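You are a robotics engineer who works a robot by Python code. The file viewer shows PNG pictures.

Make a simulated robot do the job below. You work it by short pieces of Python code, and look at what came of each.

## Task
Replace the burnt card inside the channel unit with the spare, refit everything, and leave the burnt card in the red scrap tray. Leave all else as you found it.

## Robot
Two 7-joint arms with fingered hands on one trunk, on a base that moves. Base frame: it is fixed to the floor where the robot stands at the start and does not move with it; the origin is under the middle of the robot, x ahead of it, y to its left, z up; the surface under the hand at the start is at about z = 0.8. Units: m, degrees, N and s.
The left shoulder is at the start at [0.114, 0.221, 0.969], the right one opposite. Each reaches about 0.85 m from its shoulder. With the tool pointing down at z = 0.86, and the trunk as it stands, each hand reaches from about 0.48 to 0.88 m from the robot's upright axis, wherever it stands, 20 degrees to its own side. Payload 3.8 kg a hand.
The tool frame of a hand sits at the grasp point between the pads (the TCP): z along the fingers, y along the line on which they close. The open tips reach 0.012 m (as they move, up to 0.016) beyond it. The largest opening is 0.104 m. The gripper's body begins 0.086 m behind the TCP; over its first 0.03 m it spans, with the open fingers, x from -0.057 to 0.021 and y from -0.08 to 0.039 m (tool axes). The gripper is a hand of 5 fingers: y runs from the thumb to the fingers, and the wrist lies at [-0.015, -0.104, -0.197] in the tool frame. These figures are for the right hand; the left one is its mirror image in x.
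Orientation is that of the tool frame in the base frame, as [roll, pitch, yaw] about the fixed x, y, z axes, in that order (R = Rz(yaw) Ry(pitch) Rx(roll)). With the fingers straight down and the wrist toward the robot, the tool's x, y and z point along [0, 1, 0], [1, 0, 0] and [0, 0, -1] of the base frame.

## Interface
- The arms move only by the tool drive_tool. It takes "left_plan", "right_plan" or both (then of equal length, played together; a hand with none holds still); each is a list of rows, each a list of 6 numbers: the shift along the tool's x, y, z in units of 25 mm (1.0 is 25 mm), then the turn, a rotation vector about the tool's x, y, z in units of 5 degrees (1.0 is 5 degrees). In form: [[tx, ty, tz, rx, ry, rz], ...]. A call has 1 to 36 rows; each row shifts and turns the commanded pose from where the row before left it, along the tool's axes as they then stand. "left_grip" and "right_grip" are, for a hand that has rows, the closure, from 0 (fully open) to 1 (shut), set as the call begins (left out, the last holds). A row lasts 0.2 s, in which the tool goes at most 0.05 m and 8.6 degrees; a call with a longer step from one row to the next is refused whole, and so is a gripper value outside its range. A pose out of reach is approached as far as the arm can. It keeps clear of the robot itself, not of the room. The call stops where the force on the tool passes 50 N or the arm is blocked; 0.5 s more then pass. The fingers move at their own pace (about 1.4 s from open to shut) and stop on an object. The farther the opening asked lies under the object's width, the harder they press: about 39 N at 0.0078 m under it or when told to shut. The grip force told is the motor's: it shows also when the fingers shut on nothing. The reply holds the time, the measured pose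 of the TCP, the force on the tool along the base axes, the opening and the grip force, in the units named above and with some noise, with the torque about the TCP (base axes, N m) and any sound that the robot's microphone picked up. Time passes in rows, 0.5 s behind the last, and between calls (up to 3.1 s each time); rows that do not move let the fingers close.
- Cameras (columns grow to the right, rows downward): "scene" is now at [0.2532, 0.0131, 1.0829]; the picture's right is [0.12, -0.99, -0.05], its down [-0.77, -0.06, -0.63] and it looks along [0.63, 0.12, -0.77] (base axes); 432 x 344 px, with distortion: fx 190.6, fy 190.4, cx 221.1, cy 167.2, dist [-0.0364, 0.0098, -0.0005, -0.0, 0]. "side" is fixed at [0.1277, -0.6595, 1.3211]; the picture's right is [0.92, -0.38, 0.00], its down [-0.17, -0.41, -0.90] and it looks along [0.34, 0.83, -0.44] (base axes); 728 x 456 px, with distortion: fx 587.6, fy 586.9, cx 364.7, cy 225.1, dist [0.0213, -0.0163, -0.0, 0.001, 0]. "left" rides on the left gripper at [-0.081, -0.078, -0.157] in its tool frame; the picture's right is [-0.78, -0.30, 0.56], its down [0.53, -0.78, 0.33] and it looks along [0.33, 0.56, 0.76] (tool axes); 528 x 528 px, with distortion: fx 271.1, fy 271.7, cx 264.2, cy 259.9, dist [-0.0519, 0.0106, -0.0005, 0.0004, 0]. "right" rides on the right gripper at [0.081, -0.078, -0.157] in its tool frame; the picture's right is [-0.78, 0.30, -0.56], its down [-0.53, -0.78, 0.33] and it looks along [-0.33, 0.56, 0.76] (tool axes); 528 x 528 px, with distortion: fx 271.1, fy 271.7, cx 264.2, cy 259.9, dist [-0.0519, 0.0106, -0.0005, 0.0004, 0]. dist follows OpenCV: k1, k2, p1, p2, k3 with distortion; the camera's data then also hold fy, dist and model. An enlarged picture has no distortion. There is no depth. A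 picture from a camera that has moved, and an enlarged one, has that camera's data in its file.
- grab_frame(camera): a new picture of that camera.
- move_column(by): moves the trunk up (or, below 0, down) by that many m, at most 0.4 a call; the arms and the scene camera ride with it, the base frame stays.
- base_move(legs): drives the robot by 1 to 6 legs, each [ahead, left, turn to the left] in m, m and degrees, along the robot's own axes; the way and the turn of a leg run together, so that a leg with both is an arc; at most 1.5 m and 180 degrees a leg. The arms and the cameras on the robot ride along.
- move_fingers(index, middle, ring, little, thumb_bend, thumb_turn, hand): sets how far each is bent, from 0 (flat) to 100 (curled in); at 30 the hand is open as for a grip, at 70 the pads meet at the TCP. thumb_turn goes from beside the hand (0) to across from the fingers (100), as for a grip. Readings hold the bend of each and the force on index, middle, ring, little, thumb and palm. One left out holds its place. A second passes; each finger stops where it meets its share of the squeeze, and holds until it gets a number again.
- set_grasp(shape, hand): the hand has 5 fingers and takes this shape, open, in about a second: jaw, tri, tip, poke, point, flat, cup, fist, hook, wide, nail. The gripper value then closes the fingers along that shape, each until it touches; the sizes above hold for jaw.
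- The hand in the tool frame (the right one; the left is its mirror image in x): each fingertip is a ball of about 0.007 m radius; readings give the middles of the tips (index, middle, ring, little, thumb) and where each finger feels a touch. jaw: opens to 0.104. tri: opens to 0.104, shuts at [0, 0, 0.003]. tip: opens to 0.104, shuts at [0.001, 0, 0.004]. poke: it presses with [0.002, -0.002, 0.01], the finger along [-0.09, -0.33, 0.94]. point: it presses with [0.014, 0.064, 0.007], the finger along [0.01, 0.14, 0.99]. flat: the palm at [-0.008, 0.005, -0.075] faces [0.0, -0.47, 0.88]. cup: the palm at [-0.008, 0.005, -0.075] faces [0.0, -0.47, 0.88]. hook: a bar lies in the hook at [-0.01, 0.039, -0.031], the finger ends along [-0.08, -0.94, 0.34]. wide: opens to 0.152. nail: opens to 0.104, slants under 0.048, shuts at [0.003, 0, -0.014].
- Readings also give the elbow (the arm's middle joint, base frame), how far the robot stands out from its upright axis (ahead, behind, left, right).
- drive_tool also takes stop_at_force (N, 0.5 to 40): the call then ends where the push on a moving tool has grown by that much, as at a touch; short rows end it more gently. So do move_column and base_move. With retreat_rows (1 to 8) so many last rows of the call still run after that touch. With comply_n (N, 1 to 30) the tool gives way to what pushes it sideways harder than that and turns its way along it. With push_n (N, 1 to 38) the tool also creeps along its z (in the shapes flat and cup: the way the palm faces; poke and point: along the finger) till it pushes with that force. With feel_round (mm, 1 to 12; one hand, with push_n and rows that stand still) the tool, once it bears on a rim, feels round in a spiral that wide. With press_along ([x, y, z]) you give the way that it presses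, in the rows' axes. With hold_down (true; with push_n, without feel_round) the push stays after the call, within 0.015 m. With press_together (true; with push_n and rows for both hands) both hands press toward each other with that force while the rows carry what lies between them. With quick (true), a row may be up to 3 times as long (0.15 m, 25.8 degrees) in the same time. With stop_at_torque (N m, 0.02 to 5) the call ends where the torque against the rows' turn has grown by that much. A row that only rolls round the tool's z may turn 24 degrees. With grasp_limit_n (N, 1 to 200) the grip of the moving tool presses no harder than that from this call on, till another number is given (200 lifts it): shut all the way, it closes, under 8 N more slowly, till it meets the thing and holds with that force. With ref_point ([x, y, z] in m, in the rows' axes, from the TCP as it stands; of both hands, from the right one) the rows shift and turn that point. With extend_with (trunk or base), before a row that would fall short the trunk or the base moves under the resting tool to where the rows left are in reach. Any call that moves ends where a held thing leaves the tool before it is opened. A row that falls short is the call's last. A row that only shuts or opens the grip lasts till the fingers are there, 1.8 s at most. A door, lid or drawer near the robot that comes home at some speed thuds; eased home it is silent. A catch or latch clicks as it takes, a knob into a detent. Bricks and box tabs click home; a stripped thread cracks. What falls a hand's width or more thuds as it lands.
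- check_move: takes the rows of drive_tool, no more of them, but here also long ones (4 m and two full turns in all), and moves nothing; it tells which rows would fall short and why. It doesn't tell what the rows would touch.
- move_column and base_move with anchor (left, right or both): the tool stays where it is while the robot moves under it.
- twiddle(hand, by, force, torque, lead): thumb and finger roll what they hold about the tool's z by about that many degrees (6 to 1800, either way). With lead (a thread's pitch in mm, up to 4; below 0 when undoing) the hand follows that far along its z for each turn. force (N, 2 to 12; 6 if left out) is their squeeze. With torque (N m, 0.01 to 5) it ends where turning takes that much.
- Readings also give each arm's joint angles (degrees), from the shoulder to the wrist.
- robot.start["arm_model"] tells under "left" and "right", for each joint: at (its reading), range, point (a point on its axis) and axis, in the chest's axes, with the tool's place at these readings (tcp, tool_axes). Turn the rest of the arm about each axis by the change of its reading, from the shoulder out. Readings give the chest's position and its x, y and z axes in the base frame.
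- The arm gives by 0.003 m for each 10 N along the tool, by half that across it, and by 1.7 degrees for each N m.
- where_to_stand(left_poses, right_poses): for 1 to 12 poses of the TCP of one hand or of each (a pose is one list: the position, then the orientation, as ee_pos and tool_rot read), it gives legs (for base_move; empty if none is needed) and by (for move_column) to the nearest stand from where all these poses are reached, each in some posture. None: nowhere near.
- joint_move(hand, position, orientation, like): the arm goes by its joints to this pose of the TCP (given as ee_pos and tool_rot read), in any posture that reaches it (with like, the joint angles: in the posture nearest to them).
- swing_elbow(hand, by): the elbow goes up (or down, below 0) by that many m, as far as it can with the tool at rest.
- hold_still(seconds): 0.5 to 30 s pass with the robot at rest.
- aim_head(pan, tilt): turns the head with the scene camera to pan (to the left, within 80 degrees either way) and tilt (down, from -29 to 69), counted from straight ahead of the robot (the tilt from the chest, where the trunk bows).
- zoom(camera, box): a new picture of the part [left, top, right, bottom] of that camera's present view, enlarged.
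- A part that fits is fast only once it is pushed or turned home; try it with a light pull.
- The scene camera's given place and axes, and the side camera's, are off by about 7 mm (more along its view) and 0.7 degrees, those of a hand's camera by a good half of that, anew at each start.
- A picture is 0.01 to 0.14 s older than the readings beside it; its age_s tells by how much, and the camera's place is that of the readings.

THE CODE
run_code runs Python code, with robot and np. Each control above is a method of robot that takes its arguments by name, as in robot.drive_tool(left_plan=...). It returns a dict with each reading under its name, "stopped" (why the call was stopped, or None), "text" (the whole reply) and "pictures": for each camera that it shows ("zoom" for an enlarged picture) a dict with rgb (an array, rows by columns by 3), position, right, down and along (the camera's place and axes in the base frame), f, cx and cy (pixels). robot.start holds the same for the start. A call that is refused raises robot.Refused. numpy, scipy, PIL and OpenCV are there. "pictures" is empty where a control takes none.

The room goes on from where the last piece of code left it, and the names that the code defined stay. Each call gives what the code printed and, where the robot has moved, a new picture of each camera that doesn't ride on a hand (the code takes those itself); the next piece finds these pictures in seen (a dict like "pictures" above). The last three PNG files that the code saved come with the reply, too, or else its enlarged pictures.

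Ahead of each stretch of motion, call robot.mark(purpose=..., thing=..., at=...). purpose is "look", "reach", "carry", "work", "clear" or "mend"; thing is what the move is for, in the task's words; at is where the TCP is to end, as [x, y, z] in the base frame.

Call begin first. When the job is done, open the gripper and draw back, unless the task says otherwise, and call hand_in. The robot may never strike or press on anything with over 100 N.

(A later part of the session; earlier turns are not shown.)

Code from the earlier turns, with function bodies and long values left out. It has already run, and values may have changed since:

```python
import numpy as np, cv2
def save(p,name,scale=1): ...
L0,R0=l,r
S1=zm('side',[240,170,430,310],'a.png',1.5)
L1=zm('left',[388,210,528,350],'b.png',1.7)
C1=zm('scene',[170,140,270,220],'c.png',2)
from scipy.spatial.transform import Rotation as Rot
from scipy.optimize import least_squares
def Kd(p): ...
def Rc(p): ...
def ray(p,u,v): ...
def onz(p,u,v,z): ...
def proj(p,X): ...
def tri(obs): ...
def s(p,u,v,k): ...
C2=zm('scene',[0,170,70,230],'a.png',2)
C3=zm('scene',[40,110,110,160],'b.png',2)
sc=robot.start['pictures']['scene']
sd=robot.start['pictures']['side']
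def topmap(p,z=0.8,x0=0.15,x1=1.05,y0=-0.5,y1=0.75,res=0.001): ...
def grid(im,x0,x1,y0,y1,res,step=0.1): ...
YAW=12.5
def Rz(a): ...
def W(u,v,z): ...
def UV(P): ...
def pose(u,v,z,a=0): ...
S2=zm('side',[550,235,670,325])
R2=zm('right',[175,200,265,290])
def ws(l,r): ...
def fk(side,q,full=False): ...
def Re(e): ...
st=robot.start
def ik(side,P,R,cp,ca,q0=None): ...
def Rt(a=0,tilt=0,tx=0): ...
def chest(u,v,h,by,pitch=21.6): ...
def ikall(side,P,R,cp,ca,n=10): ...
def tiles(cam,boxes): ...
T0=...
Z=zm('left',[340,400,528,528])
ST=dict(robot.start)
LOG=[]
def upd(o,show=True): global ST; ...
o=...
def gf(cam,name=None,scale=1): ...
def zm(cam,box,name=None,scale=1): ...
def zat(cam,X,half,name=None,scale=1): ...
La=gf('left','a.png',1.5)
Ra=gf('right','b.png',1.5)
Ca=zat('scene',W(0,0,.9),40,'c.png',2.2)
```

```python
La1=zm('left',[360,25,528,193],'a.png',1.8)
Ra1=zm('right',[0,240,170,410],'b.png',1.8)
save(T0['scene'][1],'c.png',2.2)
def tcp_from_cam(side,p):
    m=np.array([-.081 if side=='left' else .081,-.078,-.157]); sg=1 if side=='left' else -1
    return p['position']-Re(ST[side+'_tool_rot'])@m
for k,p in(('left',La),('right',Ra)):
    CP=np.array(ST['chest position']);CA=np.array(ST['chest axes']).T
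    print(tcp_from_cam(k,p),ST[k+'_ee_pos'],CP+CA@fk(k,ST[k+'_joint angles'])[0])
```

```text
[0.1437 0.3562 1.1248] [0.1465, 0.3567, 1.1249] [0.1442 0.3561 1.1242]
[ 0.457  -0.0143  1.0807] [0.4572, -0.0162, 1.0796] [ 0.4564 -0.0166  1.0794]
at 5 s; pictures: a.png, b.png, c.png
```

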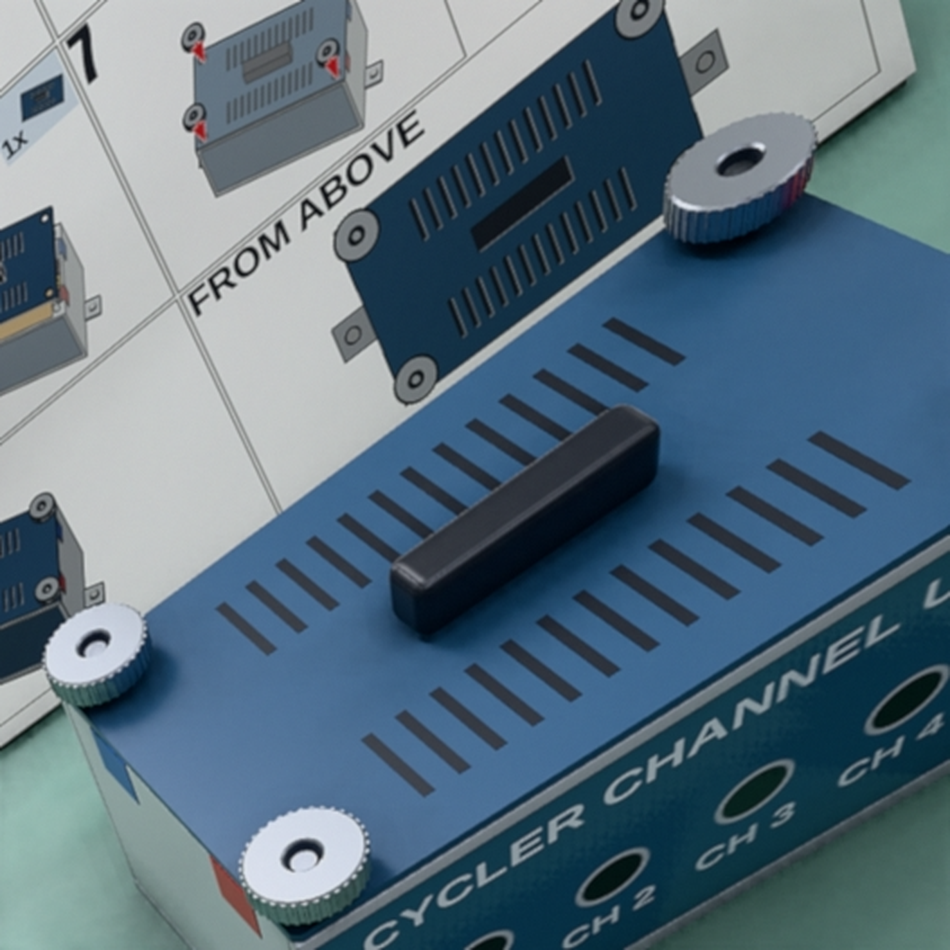

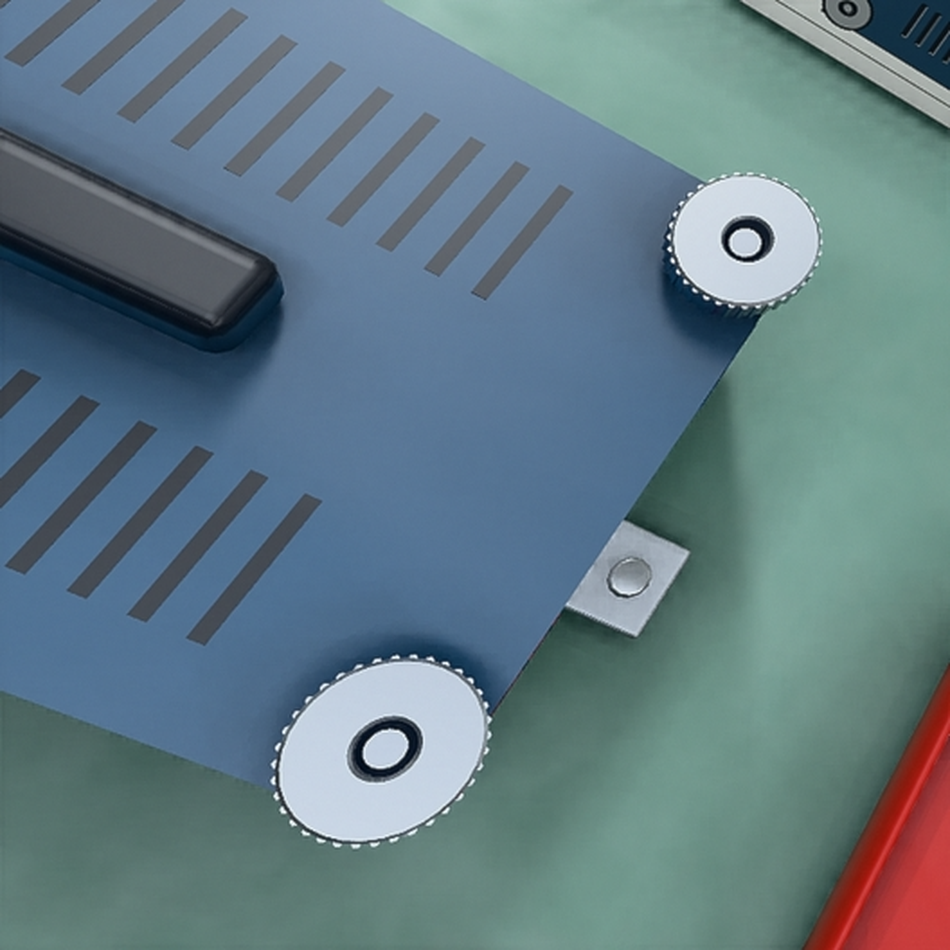

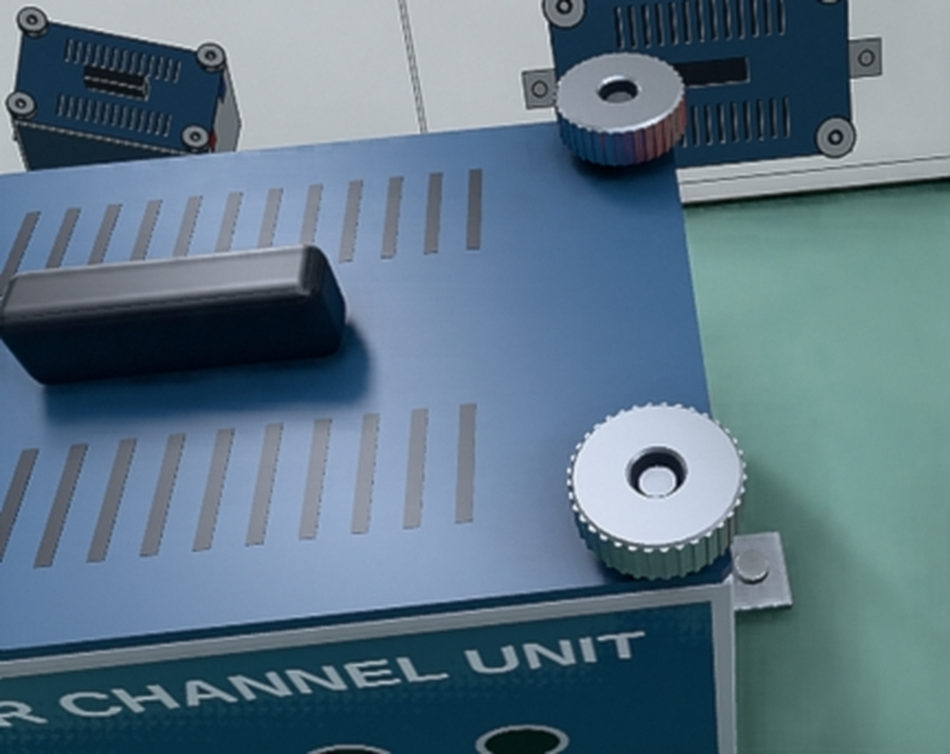

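```python
OBS=[]  # (cam, group, pic, u, v, name, sigma_px)
def add(cam,grp,p,k,sig=1.0,**pts):
    for n,(u,v) in pts.items(): OBS.append((cam,grp,p,(u+.5)/k-.5,(v+.5)/k-.5,n,sig))
add('right','Ra',Ra1,1.8,nBR=(748,239),nFR=(386,748),sBRf=(565,188),sBRn=(480,296),sFRf=(312,497),sFRn=(197,641),tabR=(629,577))
add('left','La',La1,1.8,nBL=(94,644),nFL=(302,855),nBR=(741,159),sBLf=(221,607),sBLn=(271,652),sBRf=(609,321),sBRn=(681,361),sFLf=(367,736),sFLn=(428,794),sFRf=(815,434),sFRn=(904,485),ch2=(613,877),ch3=(755,792),ch4=(908,701))
add('scene','C0',T0['scene'][1],2.2,nBR=(618,90),nFR=(657,471),sBRf=(475,170),sBRn=(473,249),sFRf=(468,405),sFRn=(464,522),tabR=(752,565))
add('scene','C0',C2,2,2,nFL=(320,356)); add('scene','C0',C3,2,2,nBL=(370,274),sBLf=(763,374),sBLn=(688,546))
add('scene','Ca',Ca,2.2,nBL=(217,160),nBR=(761,197),nFL=(123,382),nFR=(755,432),sBLf=(319,211),sBLn=(304,262),sBRf=(651,233),sBRn=(647,287),sFLf=(272,355),sFLn=(250,418),sFRf=(635,383),sFRn=(630,449),tabR=(803,587),ch1=(261,602),ch2=(379,612),ch3=(498,623),ch4=(619,634))
add('left','L0',L1,1.7,nBL=(174,264),nFL=(666,653),sBLf=(336,187),sBLn=(448,268),sFLf=(662,415),sFLn=(812,522),tabL=(328,639))
add('side','S',S1,1.5,1.3,nFR=(516,338),nFL=(243,141),nBL=(501,74),nBR=(796,250),sFLn=(303,212),sFLf=(371,194),sBRn=(655,278),sBRf=(721,259),sBLf=(543,147),ch1=(275,391),ch2=(325,433),ch3=(378,478),ch4=(435,526))
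add('right','R0',R0,1.7,.8,shTR=(425,258),shBR=(243,573)); add('right','Ra',Ra,1.5,.8,shTR=(524,237),shBR=(336,441))
add('side','S',sd,1.6,1,shTR=(922,193),shTL=(650,125)); add('left','L0',L0,1.7,.8,shBL=(577,470)); add('left','La',La,1.5,.8,shBL=(487,269))
add('scene','C0',sc,2.3,.8,shBR=(637,297))
add('side','S',S2,1.3,3,c1=(411,230),c2=(628,101),hb1=(473,542),hb2=(209,410)); add('right','R0',R2,1.7,3,c1=(498,607),c2=(564,123),hb1=(503,819),hb2=(143,722))
OBS=[o for o in OBS if o[5]!='shTL']
CAMS=['left','right','scene','side']
UP0=dict(x=0.391,y=0.136,yaw=12.5,a=.052,b=.089,zn=.934,zl=.92,s1=.017,s2=.043,sv=.054,lu=0,lv=0,lyaw=0,tv=.112,tz=.805,chu=-.0625,chz=.86,chv=.034)
def unitpt(n,P):
    if n[0]=='n' and len(n)==3: q=[P['a']*(1 if n[1]=='B' else -1),P['b']*(1 if n[2]=='L' else -1),P['zn']]
    elif n[0]=='s' and n[1] in 'BF':
        u={'Bf':P['s2'],'Bn':P['s1'],'Ff':-P['s1'],'Fn':-P['s2']}[n[1]+n[3]]
        q=Rz(P['lyaw'])@np.array([u,P['sv']*(1 if n[2]=='L' else -1),P['zl']])+[P['lu'],P['lv'],0]
    elif n[:3]=='tab': q=[0,P['tv']*(1 if n[3]=='L' else -1),P['tz']]
    elif n[:2]=='ch': q=[P['chu'],P['chv']*(2.5-int(n[2])),P['chz']]
    else: return None
    return np.array([P['x'],P['y'],0])+Rz(P['yaw'])@np.array(q)
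CAL={c:np.zeros(6) for c in CAMS}; GRP={}
def corr(p,cam,grp=None,cal=None,g=None):
    c=CAL[cam] if cal is None else cal
    if g is None: g=GRP.get(grp,np.zeros(6))
    R=Rc(p); pos=np.array(p['position'])+R@c[:3]+g[:3]; R2_=Rot.from_rotvec(g[3:]).as_matrix()@R@Rot.from_rotvec(c[3:]).as_matrix()
    q=dict(p); q.update(position=pos,right=R2_[:,0],down=R2_[:,1],along=R2_[:,2]); return q
EXTRA=[]
def BA(verbose=True):
    global UP,FREE
    groups=sorted({o[1] for o in OBS if o[0]!='side'}); keys=list(UP0)
    free=sorted({o[5] for o in OBS if unitpt(o[5],UP0) is None})
    f0=[tri([(corr(o[2],o[0]),o[3],o[4]) for o in OBS if o[5]==n])[0] for n in free]
    pre=[]
    for o in OBS:
        K,d=Kd(o[2]); xn=cv2.undistortPointsIter(np.array([[[o[3],o[4]]]],float),K,d,None,None,(3,50,1e-9))[0,0]
        pre.append((Rc(o[2]),np.array(o[2]['position']),xn,K[0,0]/o[6]))
    def un(x):
        P=dict(zip(keys,x[:len(keys)])); i=len(keys)
        cal={c:x[i+6*j:i+6*j+6] for j,c in enumerate(CAMS)}; i+=24
        G={g:x[i+6*j:i+6*j+6] for j,g in enumerate(groups)}; i+=6*len(groups)
        F={n:x[i+3*j:i+3*j+3] for j,n in enumerate(free)}
        return P,cal,G,F
    def res(x):
        P,cal,G,F=un(x); r=[]; pts={}; cr={c:cv2.Rodrigues(cal[c][3:].copy())[0] for c in CAMS}; gr={g:cv2.Rodrigues(G[g][3:].copy())[0] for g in G}
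        for o,(R,pos,xn,w) in zip(OBS,pre):
            n=o[5]
            if n not in pts: pts[n]=F[n] if n in F else unitpt(n,P)
            g=G.get(o[1]); p_=pos+R@cal[o[0]][:3]; R_=R@cr[o[0]]
            if g is not None: p_=p_+g[:3]; R_=gr[o[1]]@R_
            Y=(pts[n]-p_)@R_; r+=list((Y[:2]/Y[2]-xn)*w)
        for c in CAMS:
            k=1 if c in('left','right') else 1.8
            r+=list(cal[c][:3]/(.0025*k))+list(cal[c][3:]/(np.radians(.25)*k))
        for g in groups: r+=list(G[g][:3]/.0006)+list(G[g][3:]/np.radians(.08))
        r+=[P['lu']/.001,P['lv']/.001,P['lyaw']/.5]
        for e in EXTRA: r+=list(e(P,cal,G,F))
        return np.array(r)
    x0=np.r_[[UP0[k] for k in keys],np.concatenate([CAL[c] for c in CAMS]),np.zeros(6*len(groups)),np.ravel(f0)]
    sol=least_squares(res,x0,x_scale='jac',loss='soft_l1',f_scale=2,max_nfev=30)
    P,cal,G,F=un(sol.x); UP=P; FREE=F; CAL.update(cal); GRP.update(G)
    sg=np.sqrt(np.diag(np.linalg.pinv(sol.jac.T@sol.jac)))
    if verbose:
        print({k:(round(P[k],4),round(s_,4)) for k,s_ in zip(keys,sg)})
        for j,c in enumerate(CAMS): print(c,np.round(cal[c][:3]*1000,1),np.round(np.degrees(cal[c][3:]),2),'+-',np.round(sg[len(keys)+6*j:len(keys)+6*j+3]*1000,1))
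        for g in groups: print(g,np.round(G[g][:3]*1000,1),np.round(np.degrees(G[g][3:]),2))
        rr=sol.fun[:2*len(OBS)].reshape(-1,2); print('rms',rr.std(),[(o[1],o[5],np.round(e,1)) for o,e in zip(OBS,rr) if np.abs(e).max()>2.5])
BA()
print({k:UV(v) for k,v in FREE.items()})
```

```text
{'x': (np.float64(0.3912), np.float64(0.0018)), 'y': (np.float64(0.1404), np.float64(0.002)), 'yaw': (np.float64(11.9719), np.float64(0.1569)), 'a': (np.float64(0.0508), np.float64(0.0002)), 'b': (np.float64(0.0879), np.float64(0.0003)), 'zn': (np.float64(0.9346), np.float64(0.002)), 'zl': (np.float64(0.9197), np.float64(0.002)), 's1': (np.float64(0.0211), np.float64(0.0001)), 's2': (np.float64(0.0467), np.float64(0.0002)), 'sv': (np.float64(0.054), np.float64(0.0002)), 'lu': (np.float64(0.0), np.float64(0.0002)), 'lv': (np.float64(0.0), np.float64(0.0001)), 'lyaw': (np.float64(-0.0138), np.float64(0.0842)), 'tv': (np.float64(0.111), np.float64(0.0005)), 'tz': (np.float64(0.8107), np.float64(0.0024)), 'chu': (np.float64(-0.0624), np.float64(0.0004)), 'chz': (np.float64(0.8576), np.float64(0.0021)), 'chv': (np.float64(0.0358), np.float64(0.0002))}
left [-1.   1.1 -0.8] [-0.26 -0.35  0.02] +- [2.1 1.9 1.8]
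right [3.  3.4 0.3] [ 0.16  0.14 -0.15] +- [2.  2.1 1.7]
scene [-7.4 -4.6  9.9] [-0.62  0.7   0.35] +- [2.  1.9 1.8]
side [-2.3  0.3  1.4] [ 0.13 -0.01  0.48] +- [3.  2.9 2.7]
C0 [ 0.1  0.  -0.1] [-0.01  0.01 -0.02]
Ca [-0.   0.1  0. ] [-0.  0. -0.]
L0 [0.1 0.3 0.2] [ 0.04 -0.02  0.02]
La [-0.1 -0.2 -0.2] [-0.02  0.02 -0.  ]
R0 [-0.2 -0.1 -0.3] [-0.01  0.02 -0.01]
Ra [ 0.1 -0.1  0.3] [ 0.01 -0.04  0.02]
rms 0.3710649465703476 []
{'c1': array([ 0.2871, -0.2984,  0.8708]), 'c2': array([ 0.3835, -0.2911,  0.8701]), 'hb1': array([ 0.2796, -0.3325,  0.808 ]), 'hb2': array([ 0.2739, -0.2638,  0.8088]), 'shBL': array([0.1522, 0.1912, 0.8184]), 'shBR': array([ 0.1536, -0.2235,  0.8102]), 'shTR': array([ 0.2882, -0.2179,  1.0787])}
at 5 s; pictures: none, as the robot has not moved
```

```python
U0=np.array([UP['x'],UP['y'],0]); YAW=UP['yaw']
def cp_(p,grp=None): return corr(p,p['cam'],grp)
q=corr(Ra1,'right','Ra')
rim=[UV(onz(q,u/1.8,v/1.8,UP['zn'])) for u,v in((272,775),(492,725),(400,654),(360,848))]
print('nut dia',[round(2*np.linalg.norm((r-[-UP['a'],-UP['b'],0])[:2]),4) for r in rim])
qc=corr(C1,'scene','C0')
def z_at(p,u,v,uv):  # height where the ray passes the vertical through uv
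    o,r=ray(p,u,v);P=W(uv[0],uv[1],0);t=((P-o)[:2]@r[:2])/(r[:2]@r[:2]);X=o+t*r;return X[2],np.linalg.norm((X-P)[:2])
print('knurl bottom',z_at(qc,405/2,516/2,(-UP['a']-.0148,-UP['b'])),'stud top',z_at(qc,401/2,372/2,(-UP['a'],-UP['b'])))
print('hole dia',np.linalg.norm(onz(qc,355/2,357/2,UP['zn'])-onz(qc,446/2,355/2,UP['zn'])),'stud dia',np.linalg.norm(onz(qc,373/2,372/2,.930)-onz(qc,429/2,372/2,.930)))
MS={'left':[],'right':[]}
def logmount(side,p,stt):
    R=Re(stt[side+'_tool_rot']); MS[side].append((R.T@(p['position']-np.array(stt[side+'_ee_pos'])),R.T@Rc(p)))
logmount('left',L0,robot.start);logmount('right',R0,robot.start);logmount('left',La,ST);logmount('right',Ra,ST)
def mount(side):
    M=np.diag([-1,1,1.]); allm=[(t,R) if side==k else (M@t,M@R@M) for k in MS for t,R in MS[k]]
    t=np.mean([a for a,b in allm]+[np.array([.081 if side=='right' else -.081,-.078,-.157])]*6,0)
    R=Rot.from_matrix([b for a,b in allm]).mean().as_matrix(); return t,R
def campose(side,p):
    t,Rm=mount(side); R=Rc(p)@Rm.T; return np.array(p['position'])-R@t,R
def here(side,log=False):
    p=gf(side)
    if log: logmount(side,p,ST)
    return campose(side,p)
def ang(R):
    "tool attitude relative to straight down: (tx,tilt,a)"
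    E=Rot.from_matrix(Rz(YAW).T@R@Re([180,0,90]).T).as_euler('xyz',degrees=True); return np.round(E,2)
def rep(side,log=True):
    P,R=here(side,log); e=np.array(ST[side+'_ee_pos'])
    print(side,'t=%.1f'%ST['clock'],'cam',UV(P),'read',UV(e),'att',ang(R),'F',np.round(Rz(YAW).T@np.array(ST[side+'_contact_force']),1),'T',np.round(Rz(YAW).T@np.array(ST[side+'_ft_torque']),2),'gap',ST[side+'_finger_gap'],ST[side+'_finger_force'],ST[side+'_finger forces'],'q',ST[side+'_joint angles'],'stop',ST['stopped'])
    return P,R
def extra(o):
    known=('clock','left_','right_','trunk travel','robot x','stands out','chest','head pan')
    t=[l for l in o['text'].split('\n') if not l.startswith(known) or 'touch' in l]
    if t: print('  >>',' | '.join(t))
def torows(P,R,poses):
    rows=[]
    for P1,R1 in poses:
        rows.append([float(x) for x in np.r_[R.T@(P1-P)/.025,np.degrees(Rot.from_matrix(R.T@R1).as_rotvec())/5]]); P,R=P1,R1
    return rows
def path(P,R,wps,step=.035,astep=7.,n=None,blend=.02):
    "eased path through waypoints [(P,R)], corners rounded"
    pts=[(np.array(P),R)]+[(np.array(a),b) for a,b in wps]; D=[];Q=[]
    for (a,Ra_),(b,Rb_) in zip(pts,pts[1:]):
        rv=Rot.from_matrix(Rb_@Ra_.T).as_rotvec(); L=max(np.linalg.norm(b-a),np.degrees(np.linalg.norm(rv))/astep*step); m=max(int(L/.0005),1)
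        for t in np.arange(m)/m: D.append(a+(b-a)*t); Q.append(Rot.from_matrix(Rot.from_rotvec(rv*t).as_matrix()@Ra_@R.T).as_rotvec())
    D.append(pts[-1][0]);Q.append(Rot.from_matrix(pts[-1][1]@R.T).as_rotvec()); A=np.c_[D,Q]
    k=int(blend/.0005)
    if len(wps)>1 and k>0:
        B=A.copy()
        for i in range(len(A)):
            h=min(k,i,len(A)-1-i); B[i]=A[i-h:i+h+1].mean(0)
        A=B
    Lt=(len(A)-1)*.0005
    if n is None: n=max(int(np.ceil(Lt/step+1.5)),2)
    w=np.minimum(np.minimum((np.arange(n)+.8)/2,(n-np.arange(n)-.5)/2.3),1); tt=np.cumsum(w)/w.sum()*(len(A)-1)
    X=np.stack([np.interp(tt,np.arange(len(A)),A[:,j]) for j in range(6)],1)
    return [(x[:3],Rot.from_rotvec(x[3:]).as_matrix()@R) for x in X]
def plan(side,wps,**kw):
    P,R=here(side); return torows(P,R,path(P,R,wps,**kw))
def mark(purpose,thing,at): robot.mark(purpose=purpose,thing=thing,at=[round(float(x),4) for x in at])
def drive(side,rows,grip=None,**kw):
    a={side+'_plan':rows}
    if grip is not None: a[side+'_grip']=float(grip)
    o=upd(robot.drive_tool(**a,**kw),False); extra(o); rep(side); return o
def go(side,wps,grip=None,step=.035,n=None,blend=.02,**kw): return drive(side,plan(side,wps,step=step,n=n,blend=blend),grip,**kw)
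def chk(side,wps):
    P,R=here(side); print(robot.check_move(**{side+'_plan':torows(P,R,wps)})['text'])
CP=np.array(ST['chest position']);CA=np.array(ST['chest axes']).T
for sd_,P,a in (('left',W(-.051,.088,.935),0),('left',W(.051,.088,.935),0),('left',W(.07,.23,.815),0),('left',W(.07,.29,.815),0),('left',W(0,0,.93),0),('left',W(-.04,0,.87),0),('left',W(-.08,.46,.82),0),('left',W(.06,.43,.82),0),('left',W(-.11,.235,.81),0)):
    qq,e,mg,el=ik(sd_,P,Rt(a),CP,CA,[70,40,-50,100,50,-80,50]); print(sd_,UV(P),a,np.round(qq),round(e,1),round(mg),np.round(UV(el),2))
chk('left',[(W(-.051,.088,.99),Rt()),(W(-.051,.088,.935),Rt()),(W(-.051,.088,.98),Rt()),(W(.07,.23,.98),Rt()),(W(.07,.23,.815),Rt()),(W(.06,.43,.82),Rt()),(W(-.08,.46,.82),Rt()),(W(0,0,1.0),Rt()),(W(-.04,0,.87),Rt())])
```

```text
nut dia [np.float64(0.0288), np.float64(0.0286), np.float64(0.0288), np.float64(0.0291)]
knurl bottom (np.float64(0.9258358844912377), np.float64(0.0010315325167697751)) stud top (np.float64(0.9309561222768552), np.float64(8.493398228054494e-05))
hole dia 0.009776438295720379 stud dia 0.006166194206487628
left [-0.051  0.088  0.935] 0 [ 70.  59. -61. 121.  49. -80.  57.] 0.0 23 [-0.35  0.36  1.08]
left [0.051 0.088 0.935] 0 [ 74.  44. -61.  96.  48. -77.  45.] 0.0 38 [-0.3   0.31  1.07]
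left [0.07  0.23  0.815] 0 [ 54.  50. -48.  81.  48. -57.  25.] 0.0 58 [-0.35  0.33  1.02]
left [0.07  0.29  0.815] 0 [ 52.  52. -42.  75.  54. -55.  14.] 0.0 60 [-0.36  0.34  1.02]
left [0.   0.   0.93] 0 [ 77.  39. -69. 106.  44. -83.  61.] 0.0 32 [-0.28  0.29  1.07]
left [-0.04 -0.    0.87] 0 [ 69.  42. -71. 113.  36. -81.  67.] 0.0 31 [-0.3   0.3   1.04]
left [-0.08  0.46  0.82] 0 [ 26.  90. -39.  85.  98. -32. -10.] 0.0 57 [-0.49  0.42  1.14]
left [0.06 0.43 0.82] 0 [ 54.  53. -33.  53.  68. -54. -16.] 0.0 51 [-0.36  0.35  1.03]
left [-0.11   0.235  0.81 ] 0 [ 25.  86. -41. 123.  43. -46.  53.] 0.0 21 [-0.48  0.41  1.11]
every row is in reach
left fingertips at the last pose, as now bent (base frame): [[0.411, 0.137, 0.868], [0.408, 0.154, 0.867], [0.406, 0.171, 0.871], [0.4, 0.185, 0.89], [0.295, 0.119, 0.869]]
at 5 s; pictures: scene, side
```

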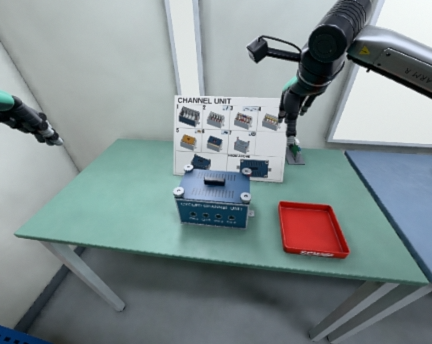

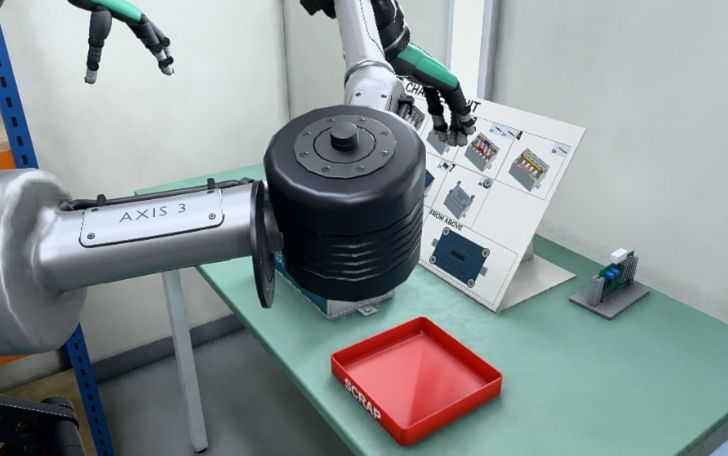

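```python
def nutP(n): return unitpt('n'+n,UP)
mark('reach','front left thumb nut',nutP('FL'))
o=upd(robot.set_grasp(shape='tip',hand='left'),False); extra(o)
P=nutP('FL')
o=go('left',[(P+[0,0,.075],Rt()),(P+[0,0,.035],Rt())],grip=0.55)
print(ST['left_fingertips'],ST['left_bend'])
Lb=gf('left','a.png',1.5); Lb1=zat('left',W(-.03,.05,.93),110,'b.png',1.8); Cb=zat('scene',P+[0,0,.015],29,'c.png',2)
```

```text
>> left joints allow a turn about the tool's z of: [140.0, -80.0]
left t=9.2 cam [-0.0504  0.0864  0.9674] read [-0.0497  0.0861  0.9697] att [-0.01  0.11 -0.16] F [0.3 0.6 0.8] T [-0.    0.04 -0.04] gap 0.0453 0.1 [0.0, 0.1, 0.0, 0.0, 0.0, 0.0] q [-30.6, 134.1, 35.3, 121.2, 73.7, -47.1, 76.3] stop None
[[0.0001, 0.0308, 0.0042], [0.0086, -0.0043, -0.0473], [0.0246, -0.0072, -0.0551], [0.0374, -0.0082, -0.0619], [0.0007, -0.031, 0.0031]] [52.0, 93.0, 95.0, 96.0, 52.0, 100.0]
at 9 s; pictures: scene, side, a.png, b.png, c.png
```

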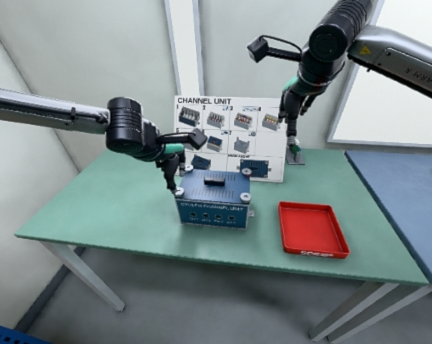

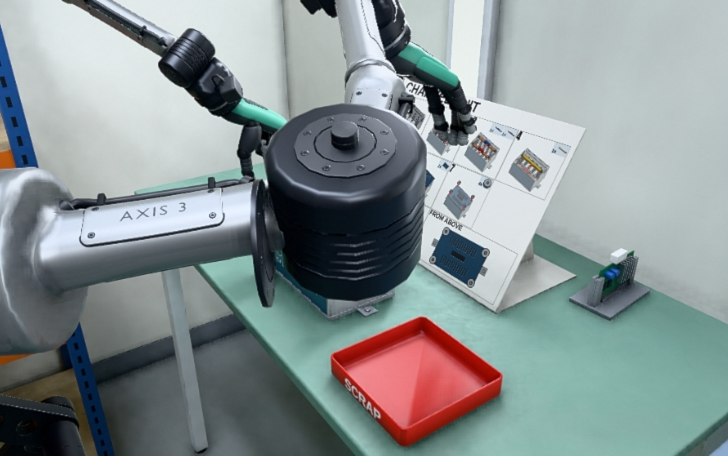

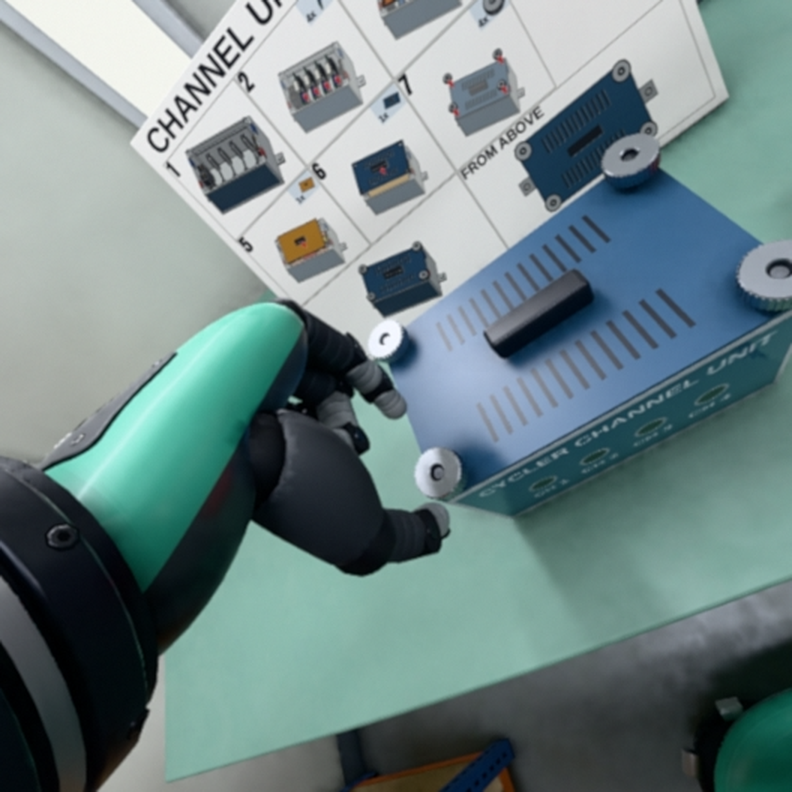

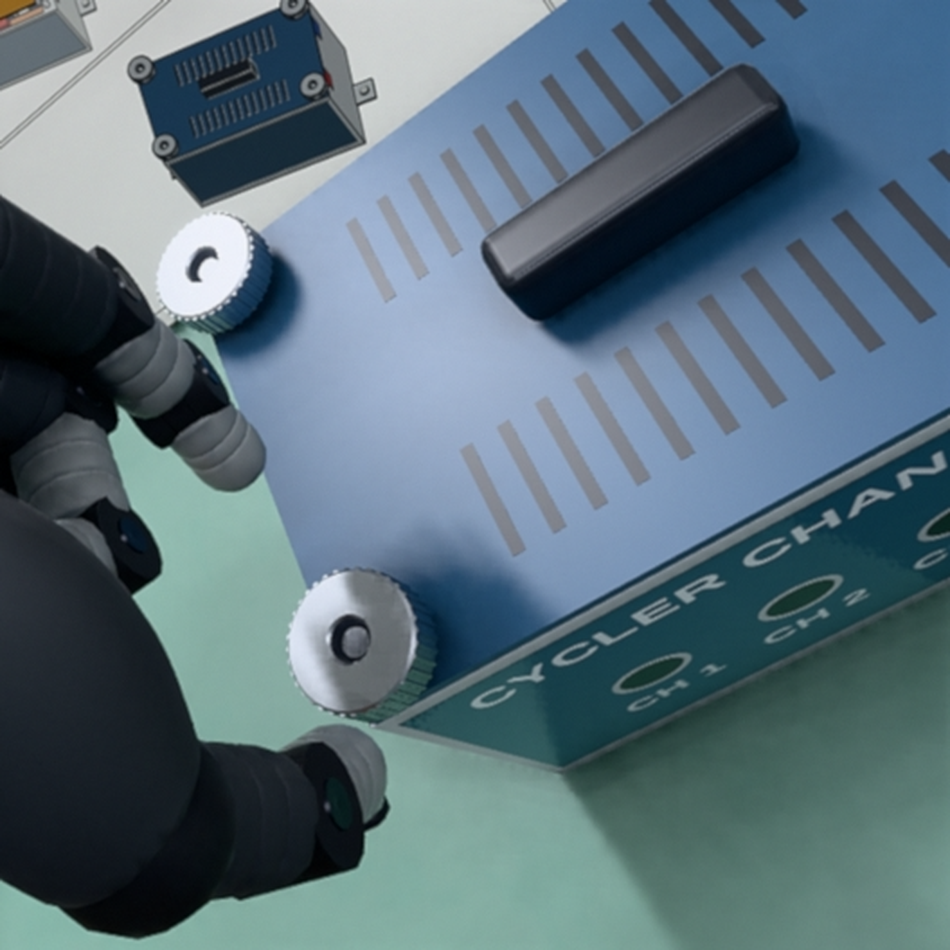

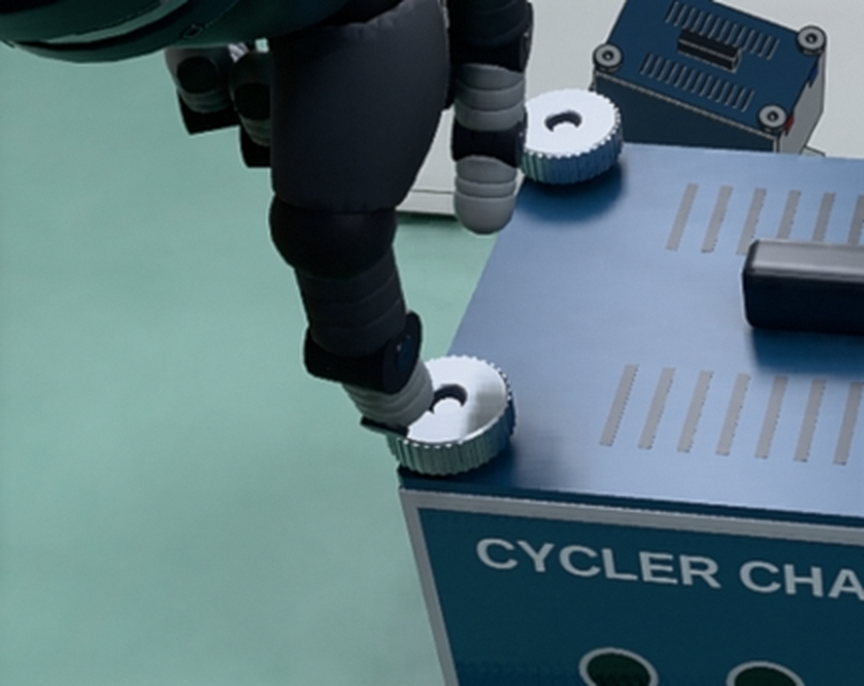

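```python
add('left','Lb',Lb1,1.8,nBL=(203,264),nFL=(349,638),sBLf=(351,220),sBLn=(391,300),sFLf=(466,447),sFLn=(519,554),ch1=(652,673),ch2=(801,598))
add('left','Lb',Lb,1.5,.8,nBR=(630,155),nFR=(779,267),shBR=(729,97))
add('left','Lb',Lb1,1.8,2,Lb_i=(229,454),Lb_t=(343,769))
add('scene','Cb',Cb,2,nBL=(562,121),nFL=(449,396),sBLf=(692,185),sBLn=(674,249),sFLf=(631,366),sFLn=(607,445))
add('scene','Cb',Cb,2,2,Lb_i=(484,205),Lb_t=(398,396))
def tipprior(side,grp,p,tips,names):
    Pc,R=campose(side,p); e=np.array(ST[side+'_ee_pos']); Pm=(Pc+e)/2
    def f(P,cal,G,F): return np.concatenate([(F[n]-(Pm+R@np.array(t)))/.001 for n,t in zip(names,tips)])
    EXTRA.append(f); print([ (UV(Pm+R@np.array(t))) for t in tips])
    print([np.round(proj(corr(Lb1,'left'),Pm+R@np.array(t))[0]*1.8) for t in tips] if side=='left' else '')
tipprior('left','Lb',Lb,[ST['left_fingertips'][0],ST['left_fingertips'][4]],['Lb_i','Lb_t'])
UP0.update(UP); BA()
print({k:UV(v) for k,v in FREE.items() if k[:2]=='Lb'}, UV(nutP('FL')))
CP=np.array(ST['chest position']);CA=np.array(ST['chest axes']).T
print(UV(CP+CA@fk('left',ST['left_joint angles'])[0]),UV(CP),UV(Cb['position']),UV(ST['left_elbow']),ST['stands out'])
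print(MS['left'])
```

```text
[array([-0.0192,  0.0863,  0.9643]), array([-0.081 ,  0.0871,  0.9655])]
[array([214., 462.]), array([320., 784.])]
{'x': (np.float64(0.3922), np.float64(0.0009)), 'y': (np.float64(0.1435), np.float64(0.0009)), 'yaw': (np.float64(12.0379), np.float64(0.139)), 'a': (np.float64(0.051), np.float64(0.0002)), 'b': (np.float64(0.0882), np.float64(0.0002)), 'zn': (np.float64(0.9332), np.float64(0.0013)), 'zl': (np.float64(0.9182), np.float64(0.0013)), 's1': (np.float64(0.0212), np.float64(0.0001)), 's2': (np.float64(0.047), np.float64(0.0002)), 'sv': (np.float64(0.0542), np.float64(0.0002)), 'lu': (np.float64(0.0), np.float64(0.0002)), 'lv': (np.float64(0.0), np.float64(0.0001)), 'lyaw': (np.float64(0.0081), np.float64(0.0787)), 'tv': (np.float64(0.1116), np.float64(0.0004)), 'tz': (np.float64(0.8088), np.float64(0.0017)), 'chu': (np.float64(-0.0626), np.float64(0.0003)), 'chz': (np.float64(0.8558), np.float64(0.0014)), 'chv': (np.float64(0.036), np.float64(0.0002))}
left [-3.   2.5 -1.4] [-0.32 -0.57 -0.05] +- [1.1 1.  1.4]
right [1.6 1.1 0.2] [ 0.2   0.15 -0.17] +- [1.4 1.3 1.3]
scene [-10.2  -4.7  10.9] [-0.61  0.72  0.31] +- [1.2 1.2 1.4]
side [-2.1  0.1  1.2] [ 0.12 -0.02  0.42] +- [2.9 2.8 2.5]
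C0 [ 0.3 -0.1 -0.2] [-0.02  0.02 -0.02]
Ca [-0.1  0.   0.1] [-0.01 -0.   -0.  ]
Cb [-0.2  0.2  0. ] [0.02 0.01 0.01]
L0 [ 0.4  0.6 -0.1] [ 0.06 -0.03  0.02]
La [-0.  -0.3 -0.5] [-0.02  0.05 -0.  ]
Lb [-0.4 -0.1  0.7] [-0.01 -0.02  0.02]
R0 [-0.1 -0.1 -0.3] [-0.01  0.02 -0.  ]
Ra [0.1 0.  0.3] [ 0.01 -0.04  0.02]
rms 0.4163772166985736 []
{'Lb_i': array([-0.0193,  0.0866,  0.9645]), 'Lb_t': array([-0.081 ,  0.0864,  0.9653])} [-0.0495  0.091   0.9332]
[-0.051   0.0872  0.9694] [-0.5488 -0.0966  1.1526] [-0.4007 -0.0831  1.2903] [-0.358   0.3228  1.3012] [0.668, 0.37, 0.497, 0.422]
[(array([-0.0831, -0.0782, -0.1577]), array([[-0.7755,  0.5355,  0.3344],
       [-0.2959, -0.7762,  0.5567],
       [ 0.5577,  0.3328,  0.7604]])), (array([-0.0809, -0.0809, -0.1569]), array([[-0.776 ,  0.5347,  0.3345],
       [-0.2947, -0.7763,  0.5572],
       [ 0.5577,  0.3338,  0.76  ]])), (array([-0.0816, -0.0791, -0.1547]), array([[-0.7747,  0.5356,  0.336 ],
       [-0.2958, -0.7767,  0.5561],
       [ 0.5588,  0.3314,  0.7602]]))]
at 9 s; pictures: none, as the robot has not moved
```

```python
print(ST['robot x, y, heading'],ST['chest axes'])
U0=np.array([UP['x'],UP['y'],0]); YAW=UP['yaw']
def here(side,log=False):
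    p=gf(side)
    if log: logmount(side,p,ST)
    Pc,R=campose(side,p); e=np.array(ST[side+'_ee_pos']); Rr=Re(ST[side+'_tool_rot'])
    return (Pc+e)/2,Rot.from_matrix([R,Rr]).mean().as_matrix()
def rep(side,log=True):
    P,R=here(side,log); e=np.array(ST[side+'_ee_pos']); CP=np.array(ST['chest position']);CA=np.array(ST['chest axes']).T
    f=CP+CA@fk(side,ST[side+'_joint angles'])[0]
    print(side,'t=%.1f'%ST['clock'],'at',UV(P),'read-',np.round((UV(e)-UV(P))*1e3,1),'fk-',np.round((UV(f)-UV(P))*1e3,1),'att',ang(R),'F',np.round(Rz(YAW).T@np.array(ST[side+'_contact_force']),1),'T',np.round(Rz(YAW).T@np.array(ST[side+'_ft_torque']),2),'gap',ST[side+'_finger_gap'],ST[side+'_finger_force'],ST[side+'_finger forces'],'q',np.round(ST[side+'_joint angles']).astype(int),'stop',ST['stopped'])
    return P,R
P=nutP('FL')+[0,0,-.0005]
mark('reach','front left thumb nut',P)
o=go('left',[(P+[0,0,.015],Rt()),(P,Rt())],n=5,stop_at_force=6)
Lc=zat('left',P,60,'b.png',1.6); Cc=zat('scene',P+[0,0,.0],29,'c.png',2)
print(proj(corr(Lc,'left'),nutP('FL'))*1.6)
```

```text
[-0.1363, -0.0651, 12.5] [[0.9671, 0.212, -0.1407], [-0.2142, 0.9768, 0.0], [0.1374, 0.0301, 0.9901]]
  >> left joints allow a turn about the tool's z of: [30.0, -70.0]
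left t=11.2 at [-0.0521  0.0877  0.9325] read- [-0.4  0.4 -0.1] fk- [-0.4  0.8  1.5] att [-0.08  0.13 -0.23] F [-0.5 -0.7  1. ] T [-0.    0.04  0.  ] gap 0.0453 0.1 [0.1, 0.0, 0.0, 0.0, 0.0, 0.0] q [-35 134  34 121  66 -45  81] stop None
[[469.4868 376.1491]]
at 11 s; pictures: scene, side, b.png, c.png
```

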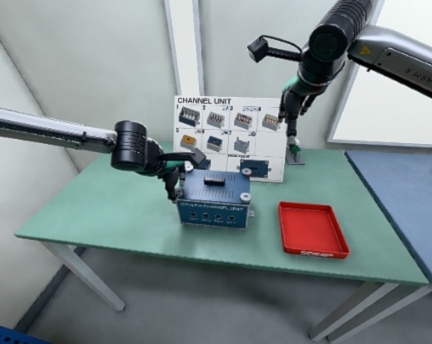

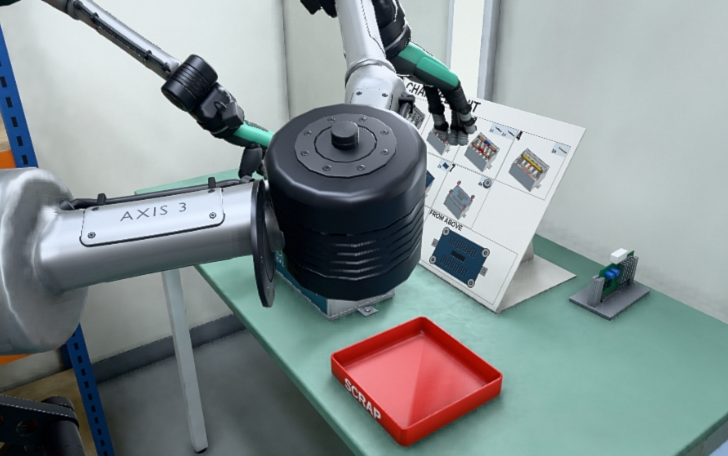

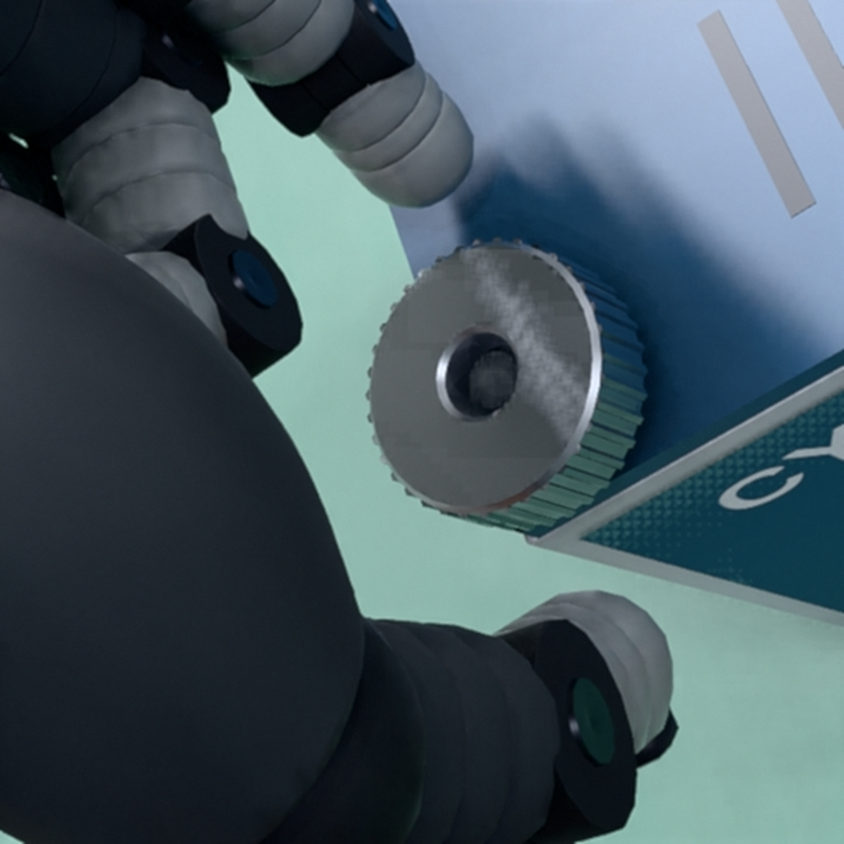

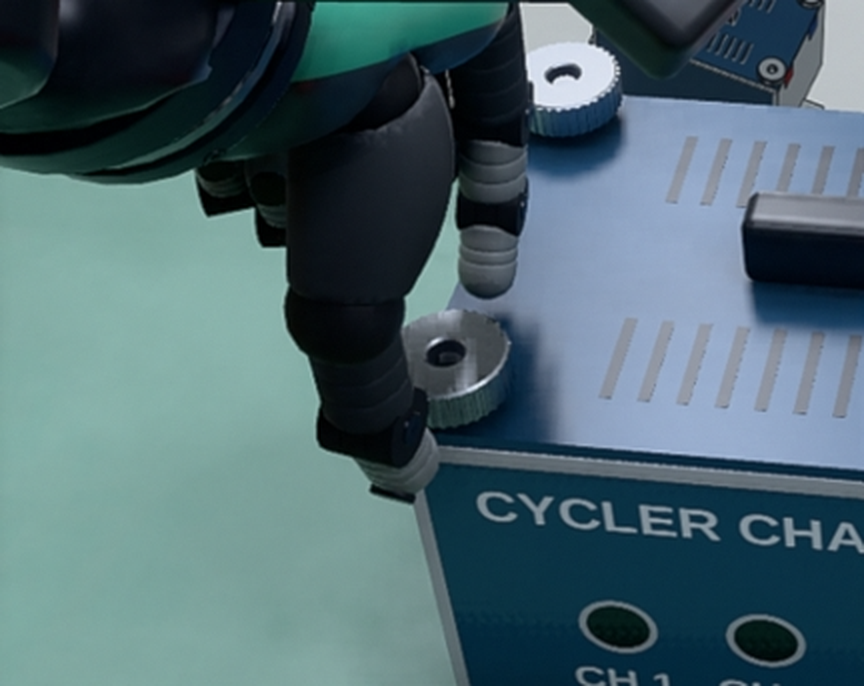

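```python
mark('work','front left thumb nut',P)
o=upd(robot.twiddle(hand='left',by=-360,force=8,lead=-1.0),False); extra(o); rep('left')
print(ST['left_fingertips'])
Ld=zat('left',P,60,'b.png',1.6); Cd=zat('scene',P+[0,0,.0],29,'c.png',2)
```

```text
>> fingers rolled: -130.0 | strokes: 3 | stopped: the grip shut on nothing
left t=41.1 at [-0.0496  0.0892  0.943 ] read- [-0.4 -0.3  0.6] fk- [-0.6  0.1  0.6] att [-1.21  0.03 22.68] F [-1.   0.   0.1] T [ 0.02 -0.   -0.01] gap 0.006 7.4 [0.1, 0.1, 0.0, 0.1, 0.0, 0.0] q [-43 136  45 120  66 -65 101] stop the grip shut on nothing
[[-0.0029, 0.0071, 0.0032], [0.008, -0.0033, -0.0542], [0.025, -0.0059, -0.0616], [0.0364, -0.0077, -0.0673], [-0.0005, -0.0045, 0.0009]]
at 41 s; pictures: scene, side, b.png, c.png
```

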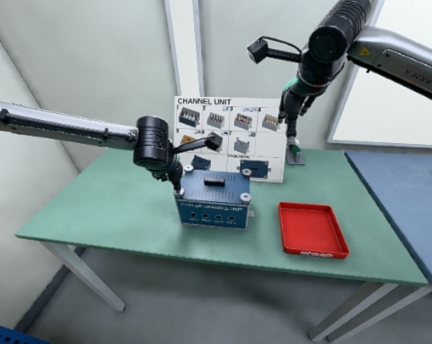

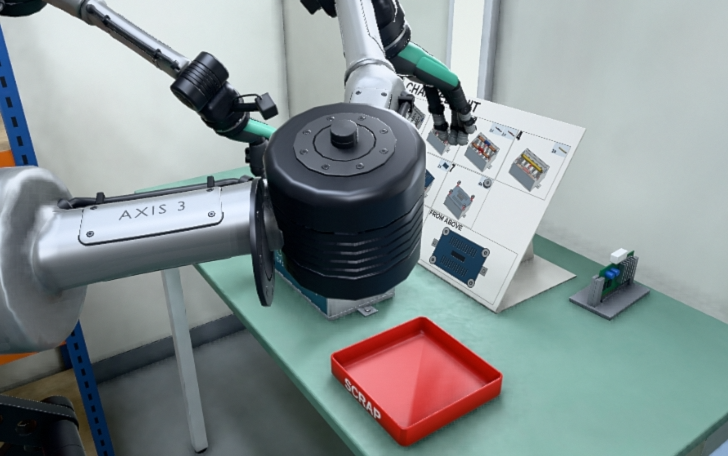

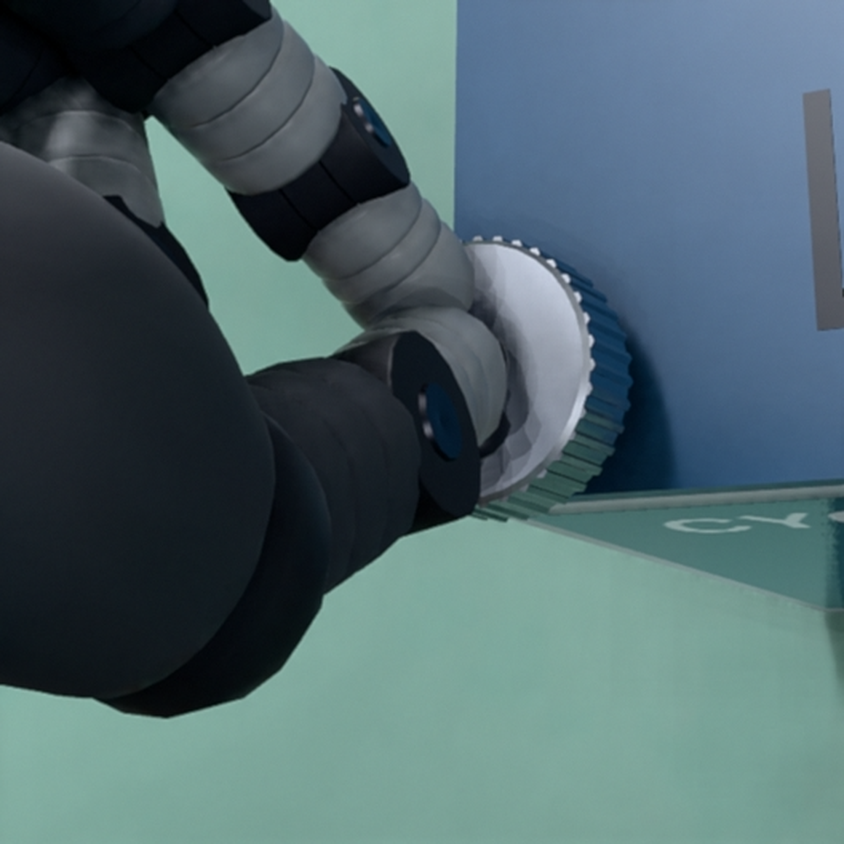

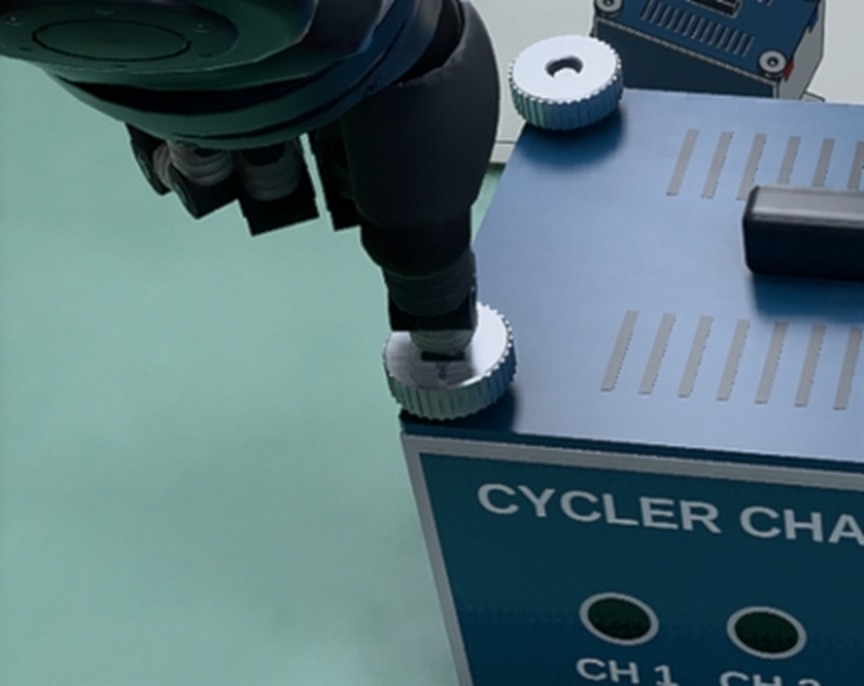

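```python
P=nutP('FL')
mark('mend','front left thumb nut',P+[0,0,-.003])
o=go('left',[(P+[0,0,.011],Rt(10))],grip=0.58,n=4)
print(ST['left_fingertips'])
o=go('left',[(P+[0,0,-.007],Rt(10))],n=9,stop_at_force=2.5)
print(ST['left_fingertips'])
Ld=zat('left',P,60,'b.png',1.6); Cd=zat('scene',P+[0,0,.0],29,'c.png',2)
```

```text
>> left joints allow a turn about the tool's z of: [150.0, -60.0]
left t=42.5 at [-0.0511  0.0888  0.9438] read- [ 0.1 -0.5  0.6] fk- [0.8 0.1 1. ] att [ 0.18 -0.08 10.14] F [-0.3  0.6  0.1] T [0.01 0.01 0.  ] gap 0.0442 0.1 [0.0, 0.0, 0.0, 0.0, 0.0, 0.1] q [-42 132  44 121  65 -58  88] stop None
[[-0.0004, 0.0292, 0.0046], [0.0092, -0.004, -0.0469], [0.0251, -0.0073, -0.0554], [0.0358, -0.009, -0.0612], [0.0013, -0.0294, 0.0033]]
  >> left_touch: [[-0.0028, 0.0308, 0.0122], -, -, -, -] | left joints allow a turn about the tool's z of: [40.0, -60.0] | stopped in row 9 (left hand): the force on the tool changed by as much as was asked; the commanded pose now lies on the row's line, as far along as the tool got
left t=44.8 at [-0.0504  0.0873  0.9281] read- [ 0.2 -0.5 -0.2] fk- [0.  0.1 1.1] att [ 0.09 -0.14  9.75] F [-0.6 -0.2  1.5] T [ 0.01 -0.06  0.01] gap 0.0438 0.0 [1.3, 0.1, 0.1, 0.0, 0.0, 0.0] q [-43 133  43 121  62 -57  90] stop stopped in row 9 (left hand): the force on the tool changed by as much as was asked; the commanded pose now lies on the row's line, as far along as the tool got
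[[-0.0004, 0.0292, 0.0046], [0.0092, -0.004, -0.0469], [0.0251, -0.0073, -0.0554], [0.0373, -0.0092, -0.062], [0.0013, -0.0294, 0.0033]]
at 45 s; pictures: scene, side, b.png, c.png
```

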